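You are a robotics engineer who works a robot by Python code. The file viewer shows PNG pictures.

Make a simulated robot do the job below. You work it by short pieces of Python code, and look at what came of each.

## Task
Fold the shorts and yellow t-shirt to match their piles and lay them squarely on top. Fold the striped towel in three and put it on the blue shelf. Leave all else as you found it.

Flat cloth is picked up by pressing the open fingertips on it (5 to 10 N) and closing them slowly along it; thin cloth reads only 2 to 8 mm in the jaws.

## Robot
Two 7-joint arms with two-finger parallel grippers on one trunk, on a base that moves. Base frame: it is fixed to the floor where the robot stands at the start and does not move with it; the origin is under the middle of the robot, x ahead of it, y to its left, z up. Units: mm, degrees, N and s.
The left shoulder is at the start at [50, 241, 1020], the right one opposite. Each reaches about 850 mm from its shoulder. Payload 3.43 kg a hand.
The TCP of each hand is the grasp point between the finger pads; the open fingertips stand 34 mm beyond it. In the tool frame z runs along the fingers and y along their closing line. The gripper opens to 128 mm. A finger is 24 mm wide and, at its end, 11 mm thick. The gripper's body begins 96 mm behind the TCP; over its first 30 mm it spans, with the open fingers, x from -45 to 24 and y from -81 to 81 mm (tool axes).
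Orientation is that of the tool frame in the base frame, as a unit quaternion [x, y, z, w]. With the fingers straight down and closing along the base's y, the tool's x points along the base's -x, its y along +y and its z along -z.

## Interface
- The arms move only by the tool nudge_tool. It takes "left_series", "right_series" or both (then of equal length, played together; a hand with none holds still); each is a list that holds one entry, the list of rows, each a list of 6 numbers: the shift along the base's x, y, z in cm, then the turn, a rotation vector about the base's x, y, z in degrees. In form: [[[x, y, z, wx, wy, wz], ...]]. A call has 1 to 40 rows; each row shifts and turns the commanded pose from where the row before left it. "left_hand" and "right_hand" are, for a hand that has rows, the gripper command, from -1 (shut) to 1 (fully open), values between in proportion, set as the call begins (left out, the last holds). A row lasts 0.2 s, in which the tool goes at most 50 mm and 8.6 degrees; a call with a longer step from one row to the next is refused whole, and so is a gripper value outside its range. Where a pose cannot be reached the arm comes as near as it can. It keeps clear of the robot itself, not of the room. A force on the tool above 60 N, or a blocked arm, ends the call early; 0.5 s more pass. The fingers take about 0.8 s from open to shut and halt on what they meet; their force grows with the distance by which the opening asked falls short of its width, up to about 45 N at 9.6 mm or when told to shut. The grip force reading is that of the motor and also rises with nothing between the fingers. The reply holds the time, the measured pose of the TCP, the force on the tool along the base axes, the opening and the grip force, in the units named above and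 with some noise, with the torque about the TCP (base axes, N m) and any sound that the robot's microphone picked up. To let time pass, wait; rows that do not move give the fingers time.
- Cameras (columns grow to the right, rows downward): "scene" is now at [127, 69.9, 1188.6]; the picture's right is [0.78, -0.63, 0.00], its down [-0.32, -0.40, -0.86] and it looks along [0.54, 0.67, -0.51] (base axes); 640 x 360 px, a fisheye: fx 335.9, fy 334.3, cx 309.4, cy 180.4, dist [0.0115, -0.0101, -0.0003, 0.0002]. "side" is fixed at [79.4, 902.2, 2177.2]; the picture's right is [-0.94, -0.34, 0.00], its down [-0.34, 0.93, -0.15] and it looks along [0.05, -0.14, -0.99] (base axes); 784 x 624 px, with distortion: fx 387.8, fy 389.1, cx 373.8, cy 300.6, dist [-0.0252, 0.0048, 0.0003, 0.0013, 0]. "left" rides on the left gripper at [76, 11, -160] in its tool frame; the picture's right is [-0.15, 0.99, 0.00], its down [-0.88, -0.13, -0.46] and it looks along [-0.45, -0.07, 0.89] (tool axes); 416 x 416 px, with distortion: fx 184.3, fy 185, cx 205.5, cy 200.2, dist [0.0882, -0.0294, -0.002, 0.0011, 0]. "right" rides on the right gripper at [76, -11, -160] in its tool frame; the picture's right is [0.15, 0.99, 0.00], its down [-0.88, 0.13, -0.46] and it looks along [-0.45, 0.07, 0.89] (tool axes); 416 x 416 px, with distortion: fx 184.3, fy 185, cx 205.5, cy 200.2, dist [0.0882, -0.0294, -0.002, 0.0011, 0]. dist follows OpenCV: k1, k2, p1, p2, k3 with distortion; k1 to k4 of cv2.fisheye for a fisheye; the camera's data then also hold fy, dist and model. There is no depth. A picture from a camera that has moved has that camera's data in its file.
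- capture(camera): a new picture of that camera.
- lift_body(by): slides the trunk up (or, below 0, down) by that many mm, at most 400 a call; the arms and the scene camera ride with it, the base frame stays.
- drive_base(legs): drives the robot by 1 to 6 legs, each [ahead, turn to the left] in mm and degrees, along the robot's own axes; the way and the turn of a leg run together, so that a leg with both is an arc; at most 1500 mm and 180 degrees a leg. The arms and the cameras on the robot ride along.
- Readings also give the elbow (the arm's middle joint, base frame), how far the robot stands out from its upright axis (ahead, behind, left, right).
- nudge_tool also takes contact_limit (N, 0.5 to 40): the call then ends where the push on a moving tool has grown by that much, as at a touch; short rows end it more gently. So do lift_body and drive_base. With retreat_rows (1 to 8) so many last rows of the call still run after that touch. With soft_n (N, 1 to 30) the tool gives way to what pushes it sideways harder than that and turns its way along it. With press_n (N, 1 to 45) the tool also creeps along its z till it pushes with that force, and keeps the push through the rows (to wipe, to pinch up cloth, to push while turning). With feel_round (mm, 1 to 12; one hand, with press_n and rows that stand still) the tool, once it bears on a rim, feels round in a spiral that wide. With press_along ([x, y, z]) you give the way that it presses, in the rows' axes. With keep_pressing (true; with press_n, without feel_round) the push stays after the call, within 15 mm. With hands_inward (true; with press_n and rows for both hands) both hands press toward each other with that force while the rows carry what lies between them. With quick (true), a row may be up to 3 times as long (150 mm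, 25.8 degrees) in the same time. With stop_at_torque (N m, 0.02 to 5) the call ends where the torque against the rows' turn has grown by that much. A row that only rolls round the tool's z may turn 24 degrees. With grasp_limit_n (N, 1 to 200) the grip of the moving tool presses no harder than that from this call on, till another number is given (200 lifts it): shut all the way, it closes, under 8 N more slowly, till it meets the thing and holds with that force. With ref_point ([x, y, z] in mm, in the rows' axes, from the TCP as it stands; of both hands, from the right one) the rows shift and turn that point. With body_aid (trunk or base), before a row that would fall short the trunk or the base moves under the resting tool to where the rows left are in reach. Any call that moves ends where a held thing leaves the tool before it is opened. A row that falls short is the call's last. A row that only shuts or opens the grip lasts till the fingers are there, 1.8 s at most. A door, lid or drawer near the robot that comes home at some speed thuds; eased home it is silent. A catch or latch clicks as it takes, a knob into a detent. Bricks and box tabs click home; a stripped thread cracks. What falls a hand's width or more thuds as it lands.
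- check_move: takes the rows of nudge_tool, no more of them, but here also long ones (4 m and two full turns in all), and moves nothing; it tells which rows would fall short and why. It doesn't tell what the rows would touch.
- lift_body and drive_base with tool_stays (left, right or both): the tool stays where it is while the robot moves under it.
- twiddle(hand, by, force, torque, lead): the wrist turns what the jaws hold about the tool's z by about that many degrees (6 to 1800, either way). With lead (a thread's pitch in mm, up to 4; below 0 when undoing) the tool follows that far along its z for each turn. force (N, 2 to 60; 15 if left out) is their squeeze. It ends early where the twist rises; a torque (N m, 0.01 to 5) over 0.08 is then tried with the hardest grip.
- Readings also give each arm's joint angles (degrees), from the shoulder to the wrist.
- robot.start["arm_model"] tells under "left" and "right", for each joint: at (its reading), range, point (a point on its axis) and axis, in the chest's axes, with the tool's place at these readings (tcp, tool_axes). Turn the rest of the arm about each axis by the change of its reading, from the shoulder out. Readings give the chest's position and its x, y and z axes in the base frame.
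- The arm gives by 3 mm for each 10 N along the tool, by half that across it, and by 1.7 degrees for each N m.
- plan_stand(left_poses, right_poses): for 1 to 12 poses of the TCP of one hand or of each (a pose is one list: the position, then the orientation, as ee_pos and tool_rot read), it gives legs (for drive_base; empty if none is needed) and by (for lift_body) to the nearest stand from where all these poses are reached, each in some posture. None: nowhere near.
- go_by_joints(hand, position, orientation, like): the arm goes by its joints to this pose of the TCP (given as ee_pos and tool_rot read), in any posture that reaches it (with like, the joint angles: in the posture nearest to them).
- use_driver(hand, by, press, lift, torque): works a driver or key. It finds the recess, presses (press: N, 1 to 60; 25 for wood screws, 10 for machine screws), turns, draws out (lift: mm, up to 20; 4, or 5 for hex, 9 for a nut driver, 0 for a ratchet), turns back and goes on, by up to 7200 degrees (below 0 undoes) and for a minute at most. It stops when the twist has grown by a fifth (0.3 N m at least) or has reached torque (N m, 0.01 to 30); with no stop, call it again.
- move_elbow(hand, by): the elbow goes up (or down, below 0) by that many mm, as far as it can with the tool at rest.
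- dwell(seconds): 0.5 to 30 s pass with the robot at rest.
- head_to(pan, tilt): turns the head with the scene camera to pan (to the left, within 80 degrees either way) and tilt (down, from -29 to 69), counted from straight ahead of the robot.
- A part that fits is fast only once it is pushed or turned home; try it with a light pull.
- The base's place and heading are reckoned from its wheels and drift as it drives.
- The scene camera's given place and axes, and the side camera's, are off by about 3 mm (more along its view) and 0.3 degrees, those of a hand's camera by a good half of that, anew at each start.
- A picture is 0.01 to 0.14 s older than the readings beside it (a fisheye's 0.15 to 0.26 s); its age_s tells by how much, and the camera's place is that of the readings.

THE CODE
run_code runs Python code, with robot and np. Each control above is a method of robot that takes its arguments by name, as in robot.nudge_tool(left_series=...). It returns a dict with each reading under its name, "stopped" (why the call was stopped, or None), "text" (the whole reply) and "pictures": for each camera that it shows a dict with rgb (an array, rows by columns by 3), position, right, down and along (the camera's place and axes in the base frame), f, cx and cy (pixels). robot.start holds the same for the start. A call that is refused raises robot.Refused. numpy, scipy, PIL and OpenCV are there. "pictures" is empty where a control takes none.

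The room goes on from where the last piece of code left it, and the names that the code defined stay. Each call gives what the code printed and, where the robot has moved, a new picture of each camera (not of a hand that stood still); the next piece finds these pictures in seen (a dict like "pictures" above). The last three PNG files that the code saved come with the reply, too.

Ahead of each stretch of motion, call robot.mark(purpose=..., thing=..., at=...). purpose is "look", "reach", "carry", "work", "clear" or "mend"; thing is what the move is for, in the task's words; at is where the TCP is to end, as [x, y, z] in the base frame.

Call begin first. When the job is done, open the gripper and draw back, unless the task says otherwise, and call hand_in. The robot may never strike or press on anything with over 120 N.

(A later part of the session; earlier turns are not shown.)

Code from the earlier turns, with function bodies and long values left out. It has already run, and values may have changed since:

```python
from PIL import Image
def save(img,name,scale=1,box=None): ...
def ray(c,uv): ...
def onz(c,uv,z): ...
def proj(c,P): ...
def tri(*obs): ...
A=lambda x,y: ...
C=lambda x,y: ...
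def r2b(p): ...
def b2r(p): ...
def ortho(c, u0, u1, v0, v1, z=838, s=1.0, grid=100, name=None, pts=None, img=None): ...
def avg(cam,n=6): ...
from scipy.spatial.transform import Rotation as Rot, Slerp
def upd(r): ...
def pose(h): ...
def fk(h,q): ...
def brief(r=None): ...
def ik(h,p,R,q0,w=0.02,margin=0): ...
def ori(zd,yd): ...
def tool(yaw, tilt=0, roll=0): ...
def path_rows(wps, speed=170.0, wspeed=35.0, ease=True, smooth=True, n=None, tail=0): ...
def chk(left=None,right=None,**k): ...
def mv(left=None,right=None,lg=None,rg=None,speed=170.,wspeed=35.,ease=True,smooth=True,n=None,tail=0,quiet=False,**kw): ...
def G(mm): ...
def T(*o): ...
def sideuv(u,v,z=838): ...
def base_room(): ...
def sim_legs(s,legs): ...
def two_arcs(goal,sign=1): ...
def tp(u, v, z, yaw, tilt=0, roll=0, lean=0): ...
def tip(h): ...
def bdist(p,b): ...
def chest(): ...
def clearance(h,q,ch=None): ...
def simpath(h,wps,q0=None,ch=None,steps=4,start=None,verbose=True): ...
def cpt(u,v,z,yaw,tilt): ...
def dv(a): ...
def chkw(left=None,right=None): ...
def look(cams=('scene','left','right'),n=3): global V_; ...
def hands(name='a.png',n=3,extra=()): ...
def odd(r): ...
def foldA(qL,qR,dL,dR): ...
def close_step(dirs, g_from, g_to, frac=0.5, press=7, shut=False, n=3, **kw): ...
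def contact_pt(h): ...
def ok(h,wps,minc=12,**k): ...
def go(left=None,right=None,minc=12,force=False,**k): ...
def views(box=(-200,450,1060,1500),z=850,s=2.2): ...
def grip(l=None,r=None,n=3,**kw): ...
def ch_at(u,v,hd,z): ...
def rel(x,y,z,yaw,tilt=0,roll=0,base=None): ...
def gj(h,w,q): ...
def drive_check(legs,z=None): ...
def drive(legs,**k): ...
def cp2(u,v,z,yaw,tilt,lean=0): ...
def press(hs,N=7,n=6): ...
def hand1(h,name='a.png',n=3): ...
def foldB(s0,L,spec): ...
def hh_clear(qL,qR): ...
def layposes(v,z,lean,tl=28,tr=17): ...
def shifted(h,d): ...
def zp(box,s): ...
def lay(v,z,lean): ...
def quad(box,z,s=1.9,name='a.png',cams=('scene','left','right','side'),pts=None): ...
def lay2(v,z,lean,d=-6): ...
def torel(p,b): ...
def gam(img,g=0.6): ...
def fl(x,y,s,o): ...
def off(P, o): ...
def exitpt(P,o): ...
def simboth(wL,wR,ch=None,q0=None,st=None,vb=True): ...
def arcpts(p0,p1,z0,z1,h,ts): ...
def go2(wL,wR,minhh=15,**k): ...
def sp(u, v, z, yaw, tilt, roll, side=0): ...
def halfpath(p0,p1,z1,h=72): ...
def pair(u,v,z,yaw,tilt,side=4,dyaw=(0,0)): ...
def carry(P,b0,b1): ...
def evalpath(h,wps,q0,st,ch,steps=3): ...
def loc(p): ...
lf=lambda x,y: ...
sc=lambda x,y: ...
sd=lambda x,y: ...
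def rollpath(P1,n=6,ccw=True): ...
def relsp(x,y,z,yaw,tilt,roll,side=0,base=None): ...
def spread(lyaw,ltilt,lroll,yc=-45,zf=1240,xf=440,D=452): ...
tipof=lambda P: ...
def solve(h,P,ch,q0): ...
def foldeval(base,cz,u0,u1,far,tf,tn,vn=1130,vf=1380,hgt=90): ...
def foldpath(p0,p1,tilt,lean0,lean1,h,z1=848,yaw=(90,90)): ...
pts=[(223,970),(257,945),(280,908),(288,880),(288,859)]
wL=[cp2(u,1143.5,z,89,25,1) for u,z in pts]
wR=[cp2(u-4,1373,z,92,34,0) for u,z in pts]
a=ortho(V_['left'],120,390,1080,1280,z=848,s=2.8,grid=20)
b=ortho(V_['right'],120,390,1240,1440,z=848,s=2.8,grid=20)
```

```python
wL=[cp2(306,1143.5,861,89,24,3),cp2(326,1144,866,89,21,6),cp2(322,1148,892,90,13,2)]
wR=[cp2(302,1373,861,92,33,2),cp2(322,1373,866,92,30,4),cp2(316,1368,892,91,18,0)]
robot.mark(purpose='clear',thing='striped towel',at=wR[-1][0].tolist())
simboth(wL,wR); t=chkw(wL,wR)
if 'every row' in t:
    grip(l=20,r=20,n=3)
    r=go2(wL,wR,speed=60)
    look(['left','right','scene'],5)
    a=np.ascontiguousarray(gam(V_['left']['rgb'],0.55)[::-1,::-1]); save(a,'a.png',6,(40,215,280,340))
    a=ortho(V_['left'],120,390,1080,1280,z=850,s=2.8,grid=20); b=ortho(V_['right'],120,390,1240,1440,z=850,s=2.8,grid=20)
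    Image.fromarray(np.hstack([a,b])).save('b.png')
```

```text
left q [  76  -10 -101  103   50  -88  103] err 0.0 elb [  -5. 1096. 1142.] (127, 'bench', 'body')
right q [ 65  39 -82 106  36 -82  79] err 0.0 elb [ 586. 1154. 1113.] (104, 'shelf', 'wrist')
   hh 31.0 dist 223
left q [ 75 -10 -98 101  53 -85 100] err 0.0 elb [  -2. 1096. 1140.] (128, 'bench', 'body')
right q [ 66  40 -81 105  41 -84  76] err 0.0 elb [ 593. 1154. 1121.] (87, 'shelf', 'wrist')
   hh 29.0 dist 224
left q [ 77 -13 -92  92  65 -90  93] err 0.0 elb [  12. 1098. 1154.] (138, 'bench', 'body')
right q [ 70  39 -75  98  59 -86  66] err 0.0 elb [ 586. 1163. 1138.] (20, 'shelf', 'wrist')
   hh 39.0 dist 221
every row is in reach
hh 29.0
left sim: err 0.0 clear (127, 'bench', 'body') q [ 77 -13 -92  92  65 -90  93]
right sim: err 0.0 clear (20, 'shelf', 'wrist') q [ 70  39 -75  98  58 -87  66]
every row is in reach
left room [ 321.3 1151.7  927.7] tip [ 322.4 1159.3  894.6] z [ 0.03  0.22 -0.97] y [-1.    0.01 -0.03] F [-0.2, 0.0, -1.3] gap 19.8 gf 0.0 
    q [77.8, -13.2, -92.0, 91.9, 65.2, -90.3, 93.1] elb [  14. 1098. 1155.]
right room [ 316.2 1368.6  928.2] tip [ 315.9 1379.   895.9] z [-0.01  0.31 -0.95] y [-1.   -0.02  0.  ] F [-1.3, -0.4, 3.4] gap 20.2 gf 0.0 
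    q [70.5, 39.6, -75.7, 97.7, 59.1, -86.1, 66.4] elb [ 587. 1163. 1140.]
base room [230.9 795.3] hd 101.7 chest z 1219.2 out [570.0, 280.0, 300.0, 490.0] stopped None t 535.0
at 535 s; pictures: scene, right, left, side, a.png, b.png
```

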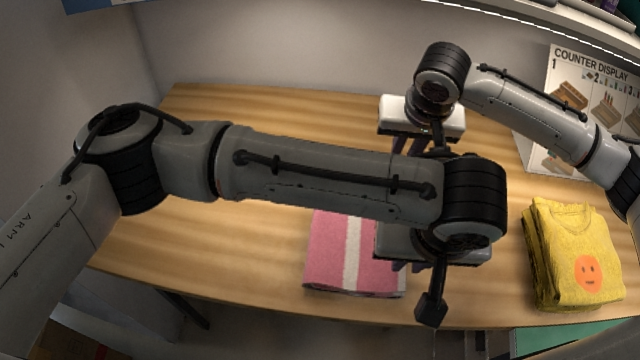

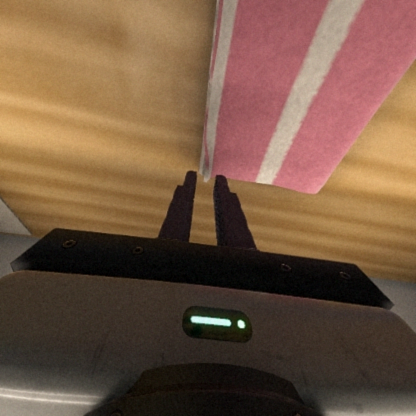

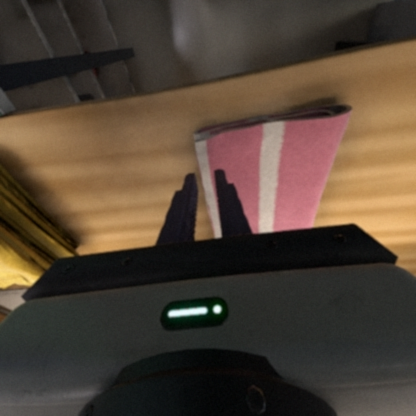

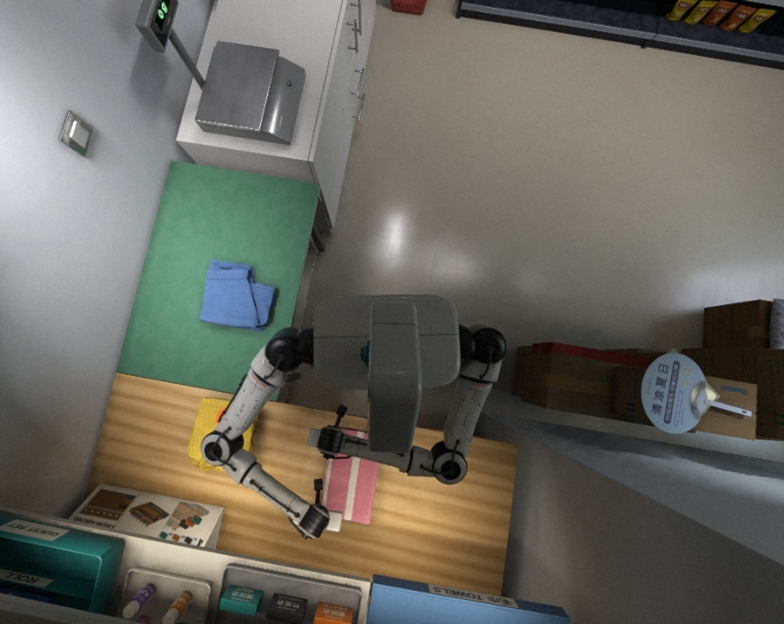

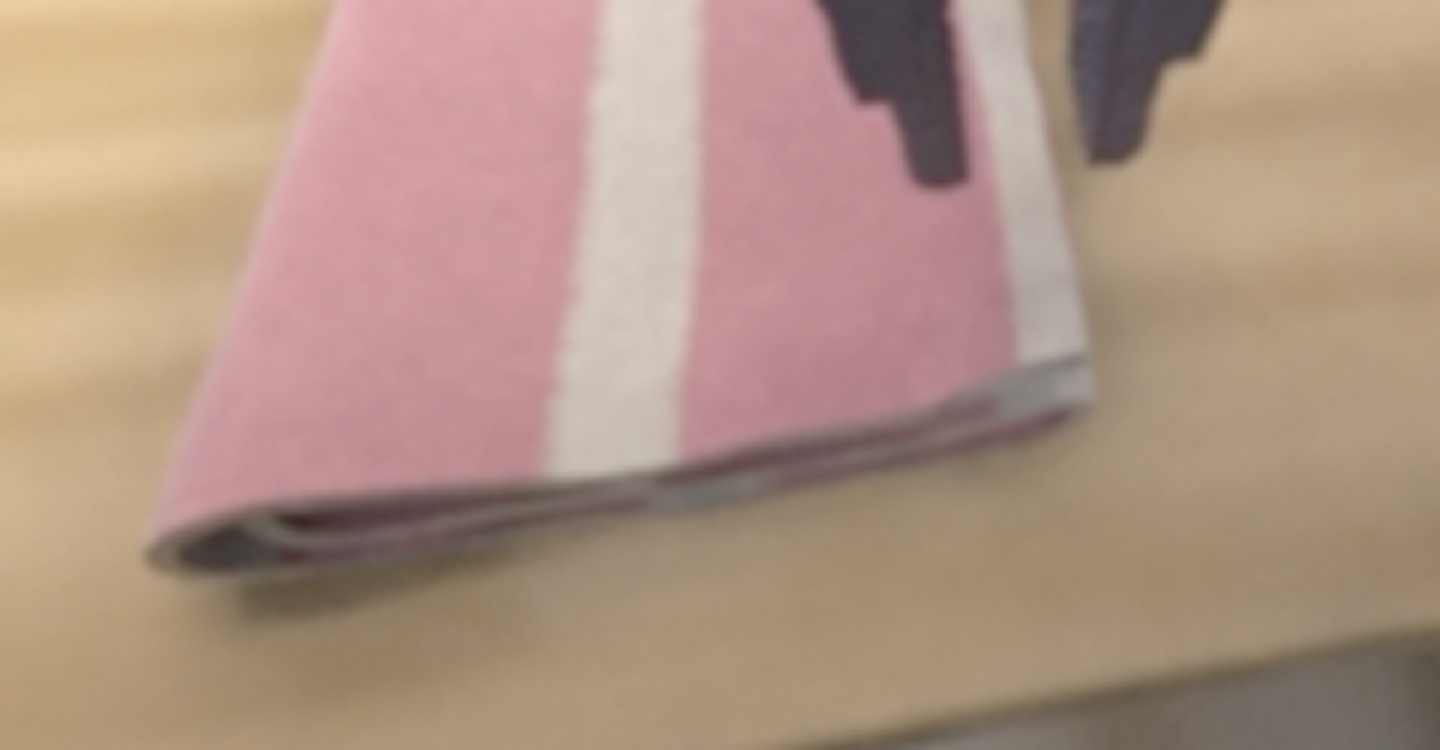

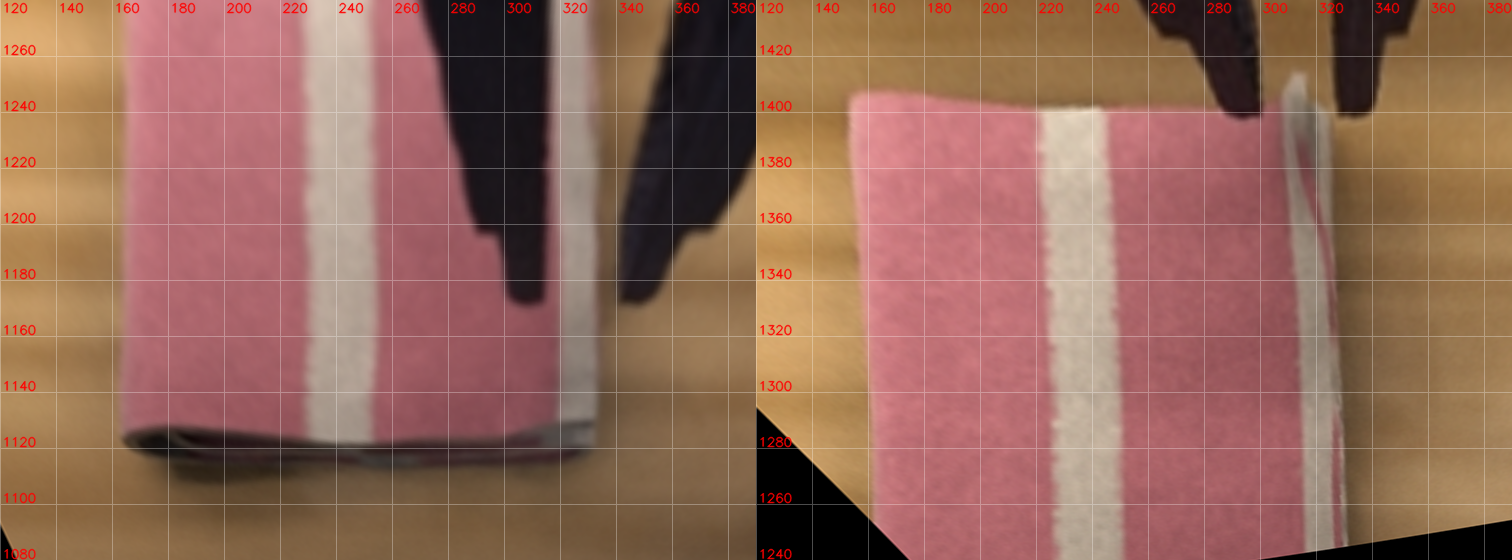

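```python
def pk(u,v,z,phi,ft,inl=(10,14),lean=0,half=110):
    # phi: room direction from the left to the right hand; ft: fingers lean toward the packet (left of phi); inl: in-plane lean toward the right hand's side
    e=np.r_[dv(phi),0]; out=[]
    for s,il in((-1,inl[0]),(1,inl[1])):
        R0=tool(phi+10.6,il,0)
        R=Rot.from_rotvec(r2b(e)*np.radians(ft))*R0
        p=r2b(np.array([u,v,z])+s*half*e)
        out.append((p-34*R.as_matrix()[:,2],R))
    return out
P=pk(308,1270,846,92,4); print([tipof(p).round() for p in P],[b2r(p[1].as_matrix()[:,2]).round(2) for p in P])
pinL=cp2(310.5,1148,845,92,10,-4); pinR=cp2(303.5,1364,845,92,15,-4)
print(tipof(pinL).round(),tipof(pinR).round(),b2r(pinL[1].as_matrix()[:,2]).round(2))
qq=simboth([pinL],[pinR]); chkw([pinL],[pinR])
W=[pk(287,1268,848,92,4,(10,15),half=108),pk(318,1255,885,78,6,(10,15),half=108),pk(340,1238,950,60,10,(10,14),half=108),pk(325,1215,1020,38,18,(8,10),half=108),pk(265,1185,1100,15,30,(5,5),half=108),pk(170,1190,1200,0,42,(2,2),half=108),pk(50,1230,1330,0,58,(0,0),half=108),pk(-10,1330,1395,0,70,(0,0),half=108),pk(-20,1510,1385,0,73,(0,0),half=108),pk(-20,1470,1310,0,62,(0,0),half=108),pk(-20,1415,1262,0,48,(0,0),half=108)]
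qq=simboth([w[0] for w in W],[w[1] for w in W],q0=qq,st=(pinL,pinR))
chkw([pinL]+[w[0] for w in W],[pinR]+[w[1] for w in W])
```

```text
[array([ 312., 1160.,  846.]), array([ 304., 1380.,  846.])] [array([-0.07,  0.17, -0.98]), array([-0.08,  0.24, -0.97])]
[ 310. 1160.  847.] [ 303. 1376.  848.] [-0.08  0.17 -0.98]
left q [ 74 -16 -97  83  65 -90  92] err 0.0 elb [  32. 1092. 1138.] (122, 'bench', 'body')
right q [ 66  39 -76  93  60 -79  62] err 0.0 elb [ 585. 1157. 1119.] (23, 'shelf', 'wrist')
   hh 38.0 dist 219
every row is in reach
left q [ 75 -13 -97  87  65 -91  92] err 0.0 elb [  12. 1094. 1138.] (122, 'bench', 'body')
right q [ 66  35 -77  91  59 -79  65] err 0.0 elb [ 568. 1164. 1117.] (46, 'shelf', 'wrist')
   hh 38.0 dist 219
left q [ 79 -13 -95  92  69 -93  82] err 0.0 elb [  13. 1100. 1162.] (129, 'bench', 'body')
right q [ 66  46 -73 102  61 -84  78] err 0.0 elb [ 617. 1144. 1132.] (33, 'shelf', 'wrist')
   hh 38.0 dist 219
left q [ 87 -11 -89  99  74 -97  67] err 0.0 elb [   3. 1105. 1204.] (166, 'bench', 'body')
right q [ 69  56 -66 114  67 -92  96] err 0.0 elb [ 664. 1115. 1159.] (32, 'shelf', 'wrist')
   hh 42.0 dist 219
left q [  96   -4  -84  109   79 -102   46] err 0.0 elb [ -35. 1104. 1252.] (169, 'shelf', 'body')
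right q [ 72  64 -58 128  75 -98 123] err 0.0 elb [ 693. 1090. 1183.] (32, 'shelf', 'body')
   hh 49.0 dist 221
left q [ 104   12  -76  125   81 -105   23] err 0.0 elb [-120. 1078. 1297.] (165, 'lwall', 'elbow')
right q [  85   54  -52  144   83 -114  169] err 0.0 elb [ 652. 1134. 1214.] (54, 'shelf', 'body')
   hh 57.0 dist 223
left q [ 107   37  -64  131   83 -101  -10] err 0.0 elb [-232. 1002. 1305.] (67, 'lwall', 'elbow')
right q [ 109   38  -62  126   86 -115  172] err 92.5 elb [ 584. 1160. 1313.] (136, 'goods', 'body')
   hh 103.0 dist 225
left q [110  54 -55 122  79 -96 -36] err 0.0 elb [-289.  922. 1298.] (63, 'lwall', 'elbow')
right q [ 128    8  -71   96   73 -115  172] err 91.3 elb [ 433. 1134. 1414.] (144, 'goods', 'body')
   hh 64.0 dist 225
left q [106  53 -56 106  67 -79 -51] err 0.0 elb [-288.  932. 1285.] (80, 'lwall', 'elbow')
right q [ 124   -2  -75   83   49 -110  170] err 46.0 elb [ 378. 1136. 1395.] (128, 'upshelf', 'body')
   hh 58.0 dist 225
left q [103  32 -62  68  58 -58 -66] err 0.0 elb [-216. 1024. 1289.] (32, 'upshelf', 'body')
right q [116  -6 -82  50  40 -80 156] err 0.0 elb [ 350. 1150. 1357.] (32, 'upshelf', 'body')
   hh 58.0 dist 225
left q [100  38 -64  78  62 -68 -62] err 0.0 elb [-239. 1006. 1272.] (40, 'upshelf', 'body')
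right q [113  -3 -80  61  46 -90 160] err 0.0 elb [ 365. 1164. 1341.] (36, 'goods', 'body')
   hh 58.0 dist 225
left q [101  40 -64  82  70 -81 -62] err 0.0 elb [-248.  995. 1276.] (57, 'lwall', 'elbow')
right q [111  -3 -76  64  56 -99 161] err 0.0 elb [ 364. 1166. 1334.] (42, 'goods', 'body')
   hh 58.0 dist 225
right hand would fall short: row 7, 8, 9, 10 (row 7: joint 4, 6, 7 at its end (1 is at the shoulder); short by 125.0 mm and 17.0 degrees; another posture of the arm reaches the last pose; with body_aid the robot looks for a place from which the rows are in reach)
at 535 s; pictures: scene, side
```

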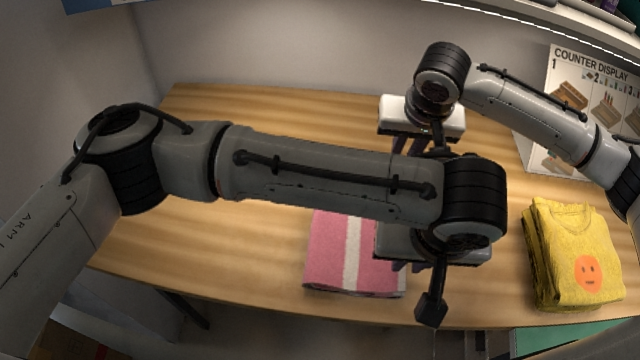

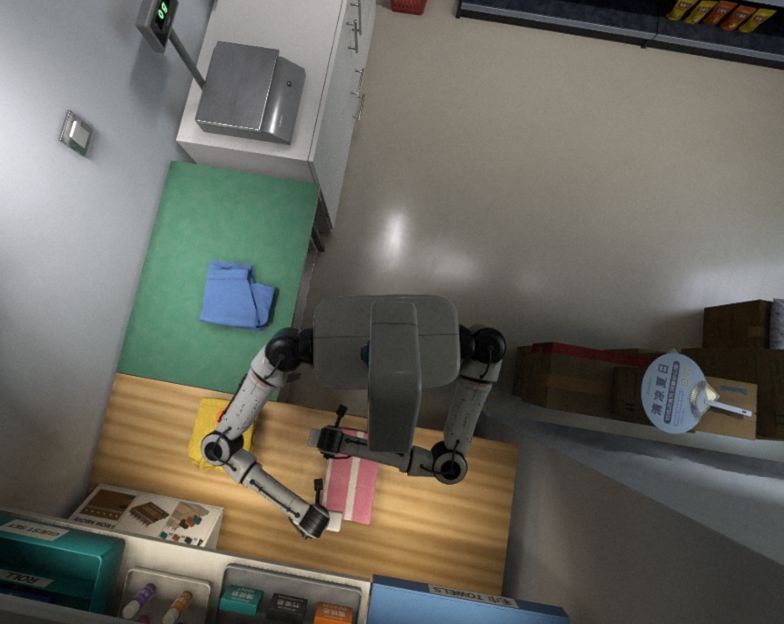

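```python
Z180=Rot.from_euler('z',180,degrees=True)
def pk2(*a,**k):
    L,R=pk(*a,**k); return L,(R[0],R[1]*Z180)
def rolled(P,a): return (P[0],P[1]*Rot.from_euler('z',a,degrees=True))
aR=[rolled(cp2(314,1364,890,92,19,-1),-60),rolled(cp2(309,1364,886,92,18,-2),-120),rolled(cp2(304,1364,880,92,17,-4),-179.9)]
aL=[cp2(318,1148,888,91,12,0),cp2(314,1148,884,92,11,-2),cp2(310.5,1148,880,92,10,-4)]
pinR2=rolled(cp2(303.5,1364,845,92,16,-4),-179.9)
qq=simboth(aL+[pinL],aR+[pinR2]); chkw(aL+[pinL],aR+[pinR2])
h=108
W=[pk2(287,1268,848,92,4,(10,16),half=h),pk2(305,1255,885,78,6,(10,16),half=h),pk2(300,1235,950,60,10,(10,15),half=h),pk2(240,1220,1020,38,16,(7,10),half=h),pk2(150,1215,1100,17,26,(3,4),half=h),pk2(70,1225,1210,3,40,(0,0),half=h),pk2(15,1250,1330,0,56,(-2,-2),half=h),pk2(-10,1330,1395,0,70,(-3,-3),half=h),pk2(-20,1500,1380,0,73,(-3,-3),half=h),pk2(-20,1470,1310,0,62,(-3,-3),half=h),pk2(-20,1415,1262,0,48,(-3,-3),half=h)]
q2=simboth([w[0] for w in W],[w[1] for w in W],q0=qq,st=(pinL,pinR2))
chkw(aL+[pinL]+[w[0] for w in W],aR+[pinR2]+[w[1] for w in W])
```

```text
left q [ 78 -14 -92  90  66 -91  93] err 0.0 elb [  18. 1098. 1155.] (170, 'bench', 'body')
right q [ 76  42 -84 100  62 -80   9] err 0.0 elb [ 595. 1164. 1162.] (22, 'shelf', 'wrist')
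   hh 66.0 dist 211
left q [ 78 -15 -93  88  67 -93  93] err 0.0 elb [  24. 1097. 1155.] (163, 'bench', 'body')
right q [ 81  41 -91  99  66 -75 -50] err 0.0 elb [ 593. 1169. 1181.] (27, 'shelf', 'wrist')
   hh 58.0 dist 200
left q [ 77 -16 -93  85  68 -94  92] err 0.0 elb [  30. 1096. 1154.] (157, 'bench', 'body')
right q [  85   41  -97   97   70  -70 -110] err 0.0 elb [ 592. 1171. 1195.] (27, 'shelf', 'wrist')
   hh 61.0 dist 194
left q [ 74 -16 -97  83  65 -90  92] err 0.0 elb [  32. 1092. 1138.] (122, 'bench', 'body')
right q [  82   40  -99   94   68  -67 -111] err 0.0 elb [ 586. 1172. 1180.] (30, 'shelf', 'wrist')
   hh 64.0 dist 195
every row is in reach
left q [ 75 -13 -97  87  65 -90  92] err 0.0 elb [  12. 1094. 1139.] (122, 'bench', 'body')
right q [  81   36  -98   92   68  -67 -108] err 0.0 elb [ 569. 1179. 1178.] (50, 'shelf', 'wrist')
   hh 65.0 dist 195
left q [ 79 -11 -95  95  69 -93  82] err 0.0 elb [  -0. 1101. 1163.] (129, 'bench', 'body')
right q [ 84  45 -97 102  68 -73 -94] err 0.0 elb [ 609. 1162. 1194.] (37, 'shelf', 'wrist')
   hh 73.0 dist 195
left q [ 87  -4 -89 107  75 -97  67] err 0.0 elb [ -37. 1105. 1205.] (166, 'bench', 'body')
right q [ 90  52 -92 114  72 -82 -73] err 0.0 elb [ 641. 1143. 1218.] (10, 'shelf', 'cam')
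   hh 77.0 dist 195
left q [  95   13  -83  119   82 -100   41] err 0.0 elb [-125. 1085. 1249.] (159, 'shelf', 'body')
right q [ 96  49 -86 121  80 -92 -44] err 0.0 elb [ 628. 1150. 1244.] (13, 'shelf', 'cam')
   hh 86.0 dist 197
left q [ 102   34  -75  127   84 -102    6] err 0.0 elb [-223. 1020. 1280.] (69, 'lwall', 'elbow')
right q [ 105   35  -80  123   84 -100   -8] err 0.0 elb [ 562. 1176. 1290.] (50, 'shelf', 'body')
   hh 95.0 dist 200
left q [108  51 -66 125  84 -98 -27] err 0.0 elb [-281.  942. 1290.] (59, 'lwall', 'elbow')
right q [ 119   15  -77  112   84 -109   12] err 0.0 elb [ 464. 1165. 1369.] (108, 'shelf', 'body')
   hh 100.0 dist 202
left q [113  57 -60 116  79 -93 -42] err 0.0 elb [-294.  909. 1301.] (79, 'lwall', 'elbow')
right q [ 131    4  -77   96   76 -110    5] err 0.0 elb [ 412. 1121. 1425.] (153, 'goods', 'elbow')
   hh 100.0 dist 202
left q [111  53 -62 106  65 -79 -47] err 0.0 elb [-286.  929. 1298.] (84, 'lwall', 'elbow')
right q [132   3 -85  86  61 -99  -4] err 0.0 elb [ 405. 1115. 1430.] (127, 'upshelf', 'body')
   hh 100.0 dist 203
left q [105  34 -68  72  56 -59 -58] err 0.0 elb [-223. 1015. 1295.] (37, 'upshelf', 'body')
right q [122  -1 -93  58  51 -76 -18] err 0.0 elb [ 376. 1145. 1382.] (36, 'upshelf', 'body')
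   hh 100.0 dist 203
left q [103  38 -69  79  61 -68 -58] err 0.0 elb [-237. 1004. 1284.] (44, 'upshelf', 'body')
right q [119   1 -91  65  58 -82 -16] err 0.0 elb [ 385. 1155. 1370.] (44, 'upshelf', 'body')
   hh 100.0 dist 203
left q [104  40 -70  83  70 -81 -59] err 0.0 elb [-246.  993. 1288.] (59, 'lwall', 'elbow')
right q [118   1 -87  68  68 -90 -15] err 0.0 elb [ 387. 1158. 1365.] (53, 'goods', 'body')
   hh 100.0 dist 203
right hand would fall short: row 11 (row 11: the arm would meet the robot's body; short by 70.0 mm and 9.0 degrees; another posture of the arm reaches the last pose; with body_aid the robot looks for a place from which the rows are in reach)
at 535 s; pictures: scene, side
```

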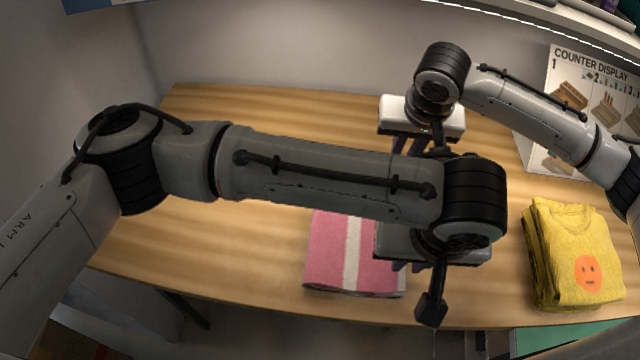

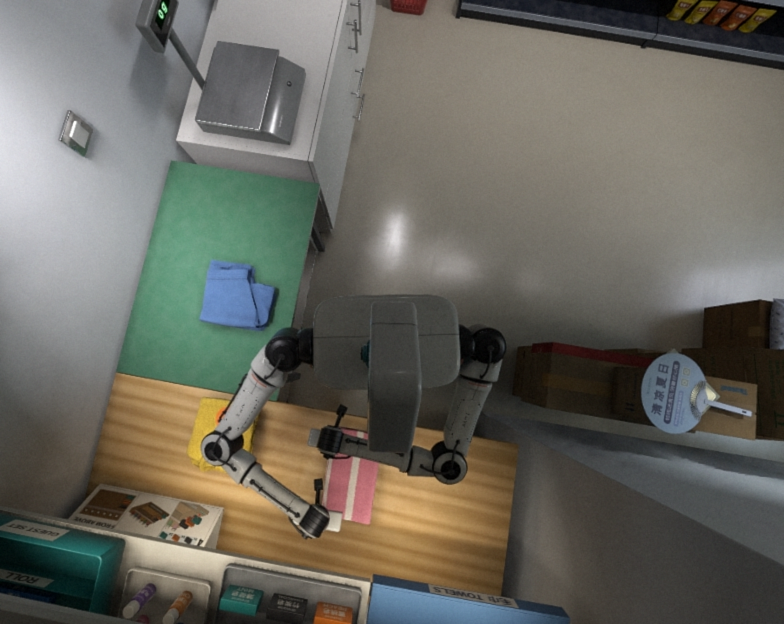

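```python
robot.mark(purpose='reach',thing='striped towel',at=pinR2[0].tolist())
r=go2(aL,aR,lg=G(52),rg=G(52),wspeed=42)
look(['left','right'],4)
a=ortho(V_['left'],240,380,1095,1215,z=849,s=5,grid=20); b=ortho(V_['right'],240,380,1310,1430,z=849,s=5,grid=20)
Image.fromarray(np.hstack([a,b])).save('b.png')
save(gam(V_['right']['rgb'],0.7),'a.png',5,(80,90,330,250))
```

```text
hh 58.0
left sim: err 0.0 clear (157, 'bench', 'body') q [ 77 -16 -93  85  68 -94  92]
right sim: err 0.0 clear (22, 'shelf', 'wrist') q [  85   41  -97   97   70  -70 -110]
every row is in reach
left room [ 311.9 1153.7  915.4] tip [ 309.5 1159.5  882. ] z [-0.07  0.17 -0.98] y [-1.   -0.06  0.06] F [0.5, 0.9, 0.6] gap 51.8 gf 0.0 
    q [77.0, -16.1, -92.9, 85.6, 67.6, -94.1, 93.1] elb [  29. 1096. 1153.]
right room [ 306.9 1366.   916. ] tip [ 304.1 1375.8  883.6] z [-0.08  0.29 -0.95] y [ 1.    0.05 -0.07] F [-0.8, -0.3, 2.5] gap 51.8 gf 0.0 
    q [84.3, 41.4, -96.5, 97.5, 69.6, -70.2, -110.3] elb [ 593. 1170. 1193.]
base room [230.9 795.3] hd 101.7 chest z 1219.5 out [590.0, 280.0, 300.0, 500.0] stopped None t 540.2
at 540 s; pictures: scene, right, left, side, b.png, a.png
```

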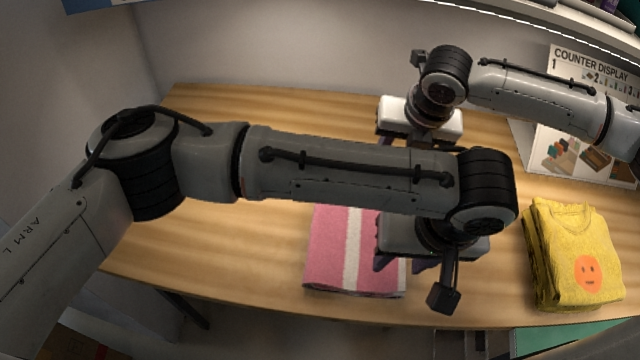

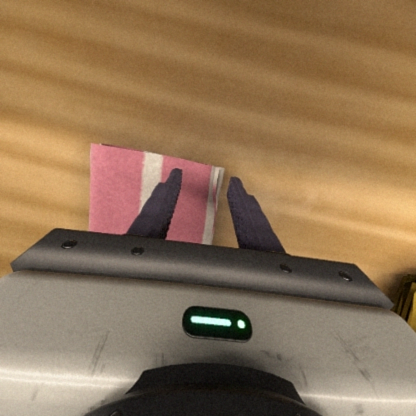

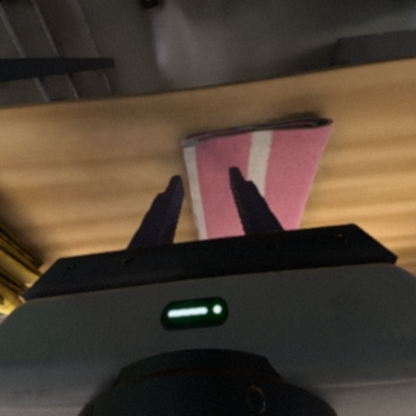

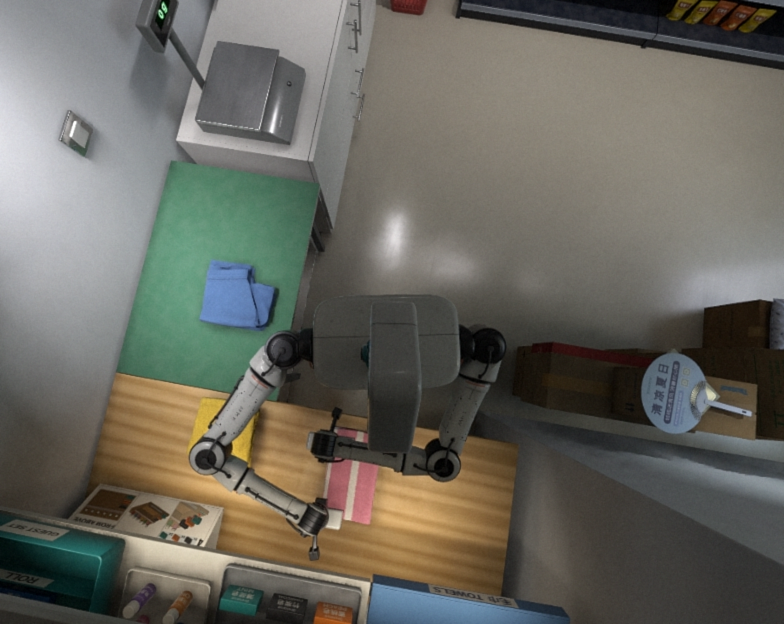

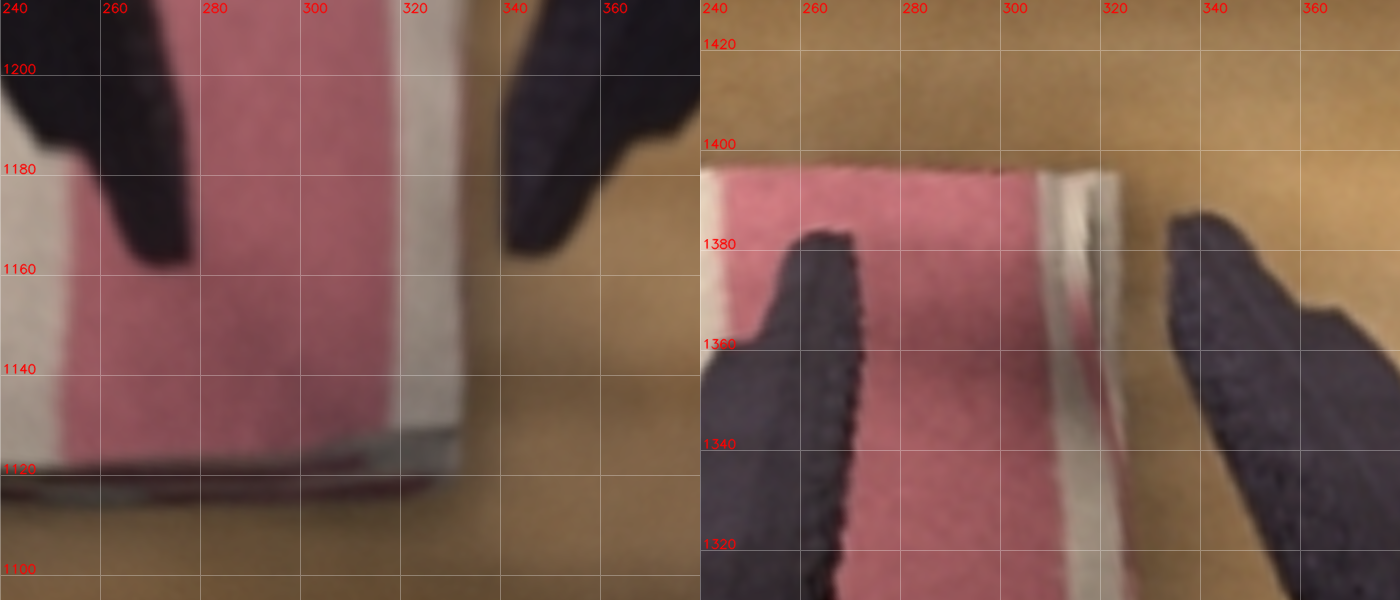

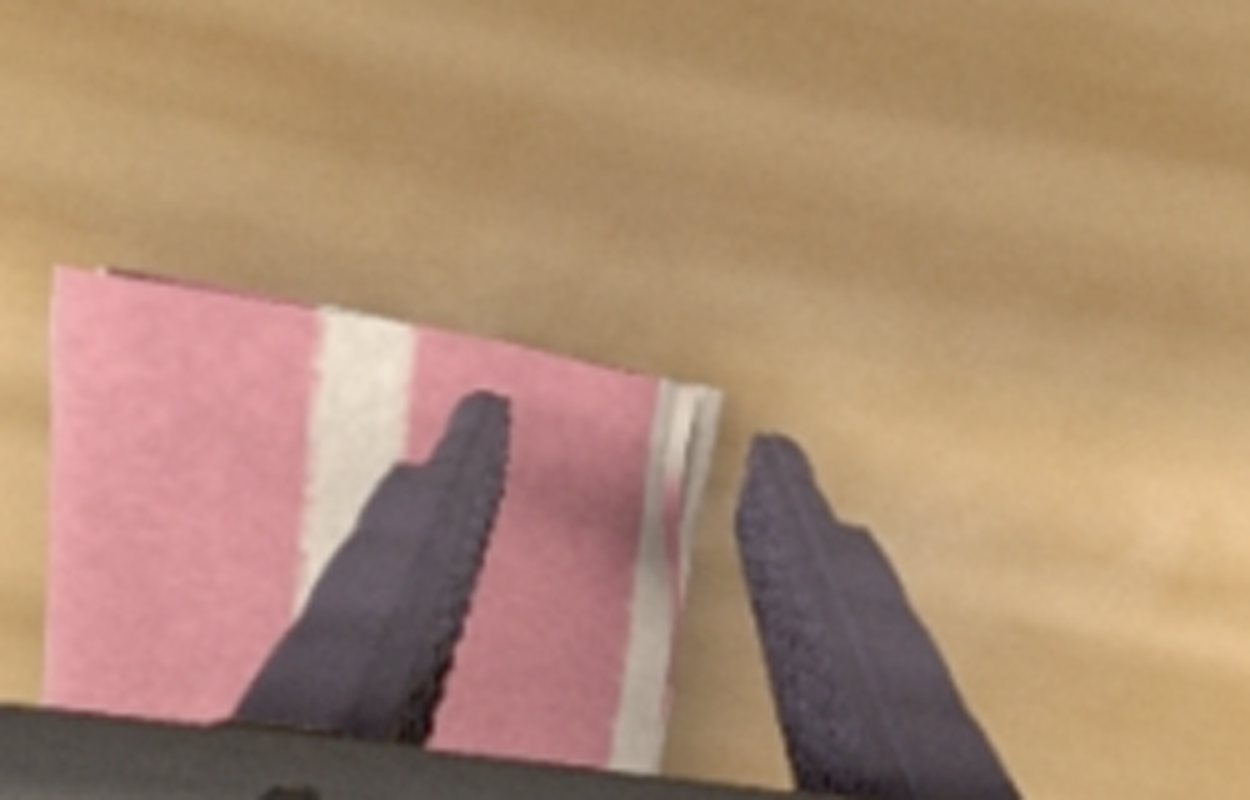

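```python
pinL=cp2(310.5,1148,848,92,10,-4); pinR2=rolled(cp2(302.5,1360,848,92,16,-4),-179.9)
r=go2([pinL],[pinR2],speed=55,quiet=True)
if r is not None:
    r=press(['left','right'],7,5); print(tip('left').round(1),tip('right').round(1))
    dd={'left':182,'right':182}
    r=close_step(dd,52,37); r=close_step(dd,37,23); r=close_step(dd,23,11,shut=True,n=6,grasp_limit_n=35)
    brief()
    hands(n=3,extra=('scene',))
```

```text
hh 61.0
left sim: err 0.0 clear (125, 'bench', 'body') q [ 74 -16 -96  83  65 -91  92]
right sim: err 0.0 clear (37, 'shelf', 'wrist') q [  81   40  -98   95   68  -68 -110]
every row is in reach
[ 309.9 1159.3  849.2] [ 301.3 1371.7  849.9]
left room [ 293.6 1153.3  885.6] tip [ 291.2 1159.2  852.2] z [-0.07  0.17 -0.98] y [-1.   -0.04  0.06] F [1.3, 1.4, 8.5] gap 9.4 gf 32.4 
    q [74.3, -12.4, -95.6, 88.1, 64.8, -91.5, 92.0] elb [  10. 1094. 1136.]
right room [ 284.1 1361.1  883.9] tip [ 281.4 1370.3  851.3] z [-0.08  0.27 -0.96] y [ 1.    0.05 -0.07] F [2.4, -1.7, 6.0] gap 6.8 gf 35.9 
    q [82.1, 36.6, -98.8, 93.7, 68.4, -67.7, -107.8] elb [ 570. 1179. 1180.]
base room [230.9 795.3] hd 101.7 chest z 1218.5 out [590.0, 280.0, 300.0, 480.0] stopped None t 546.3
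at 546 s; pictures: scene, right, left, side, a.png
```

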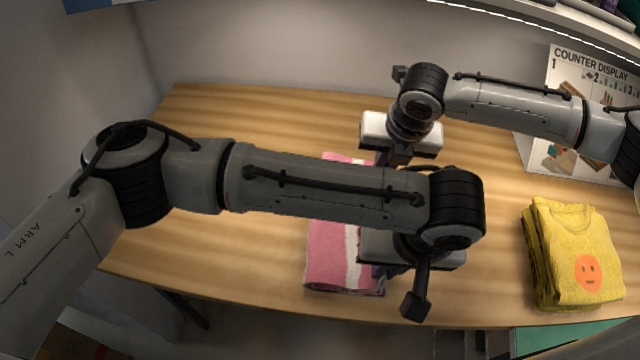

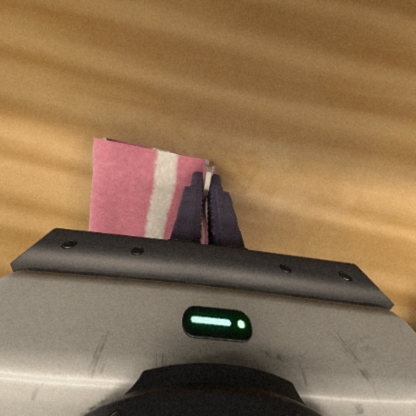

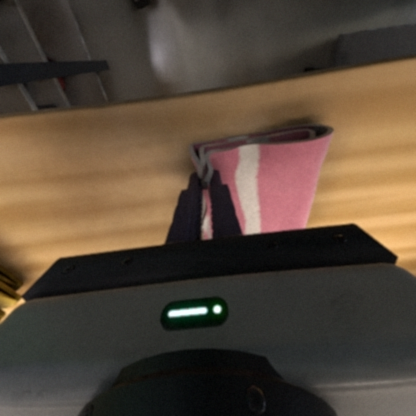

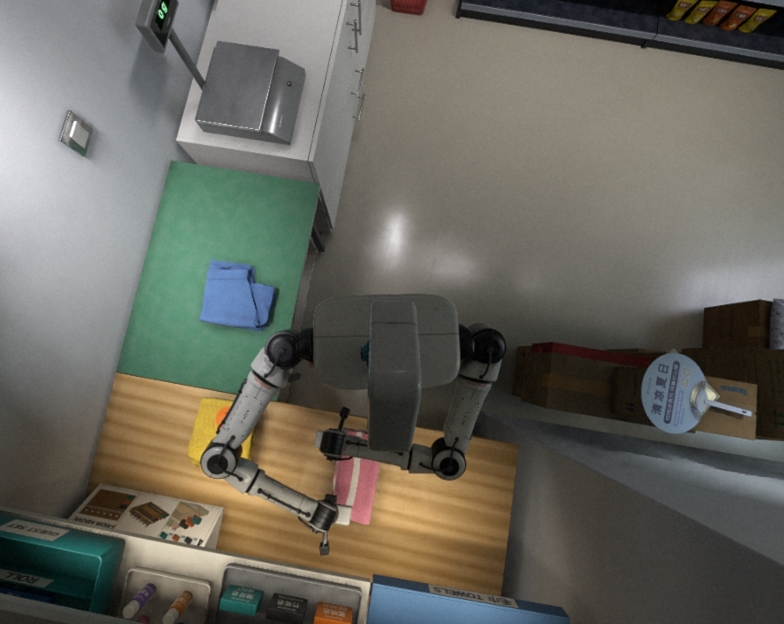

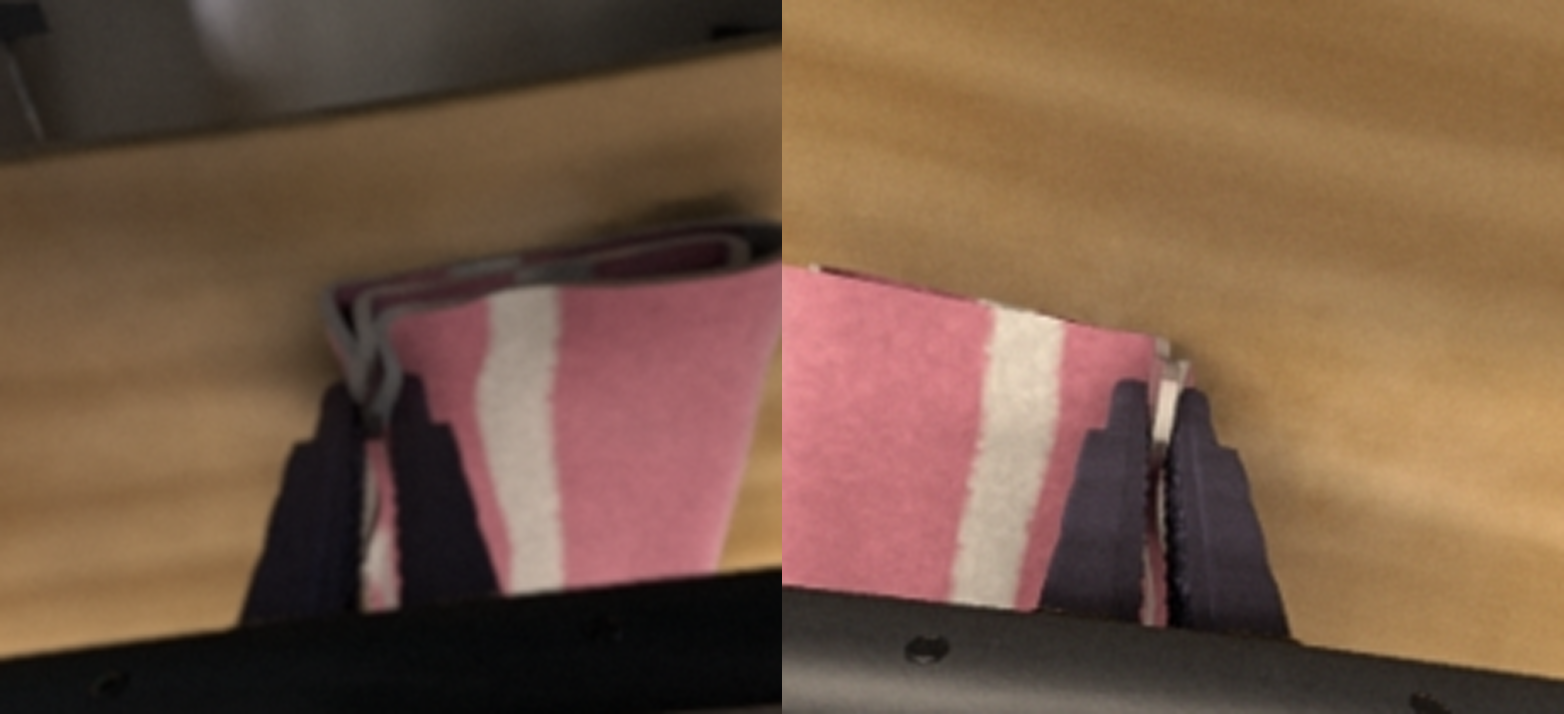

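```python
h=105.5
W=[pk2(292,1258,868,88,4,(10,16),half=h),pk2(302,1243,905,77,6,(10,16),half=h),pk2(290,1220,960,59,10,(10,15),half=h),pk2(230,1203,1020,38,16,(7,10),half=h),pk2(160,1205,1075,20,24,(4,5),half=h)]
robot.mark(purpose='carry',thing='striped towel',at=pk2(-20,1415,1262,0,48,(-3,-3),half=h)[1][0].tolist())
r=go2([w[0] for w in W],[w[1] for w in W],speed=110,wspeed=28)
if r is not None:
    upd(robot.head_to(pan=12,tilt=24))
    hands(n=3,extra=('scene','side'))
    save(gam(V_['scene']['rgb'],0.8),'b.png',2.4)
```

```text
hh 68.0
left sim: err 0.0 clear (75, 'lwall', 'elbow') q [  98   31  -76  129   83 -103   12]
right sim: err 0.0 clear (20, 'shelf', 'cam') q [103  36 -82 125  83 -98 -10]
every row is in reach
left off by 3.8 mm 0.7 deg
left room [  62.3 1155.2 1102.3] tip [  59.5 1169.2 1071.5] z [-0.08  0.41 -0.91] y [-0.31  0.85  0.42] F [0.6, 0.8, -0.2] gap 7.6 gf 35.6 
    q [101.7, 32.2, -79.8, 129.6, 83.4, -99.3, 13.7] elb [-216. 1027. 1278.]
right room [ 260.3 1228.  1103.3] tip [ 258.3 1241.9 1072.3] z [-0.06  0.41 -0.91] y [ 0.32 -0.86 -0.41] F [-0.8, -0.7, 1.1] gap 6.8 gf 34.3 
    q [101.6, 36.1, -81.2, 125.3, 82.2, -98.3, -10.1] elb [ 568. 1177. 1275.]
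base room [230.9 795.3] hd 101.7 chest z 1219.6 out [450.0, 280.0, 450.0, 470.0] stopped None t 550.5
at 552 s; pictures: scene, right, left, side, a.png, b.png
```

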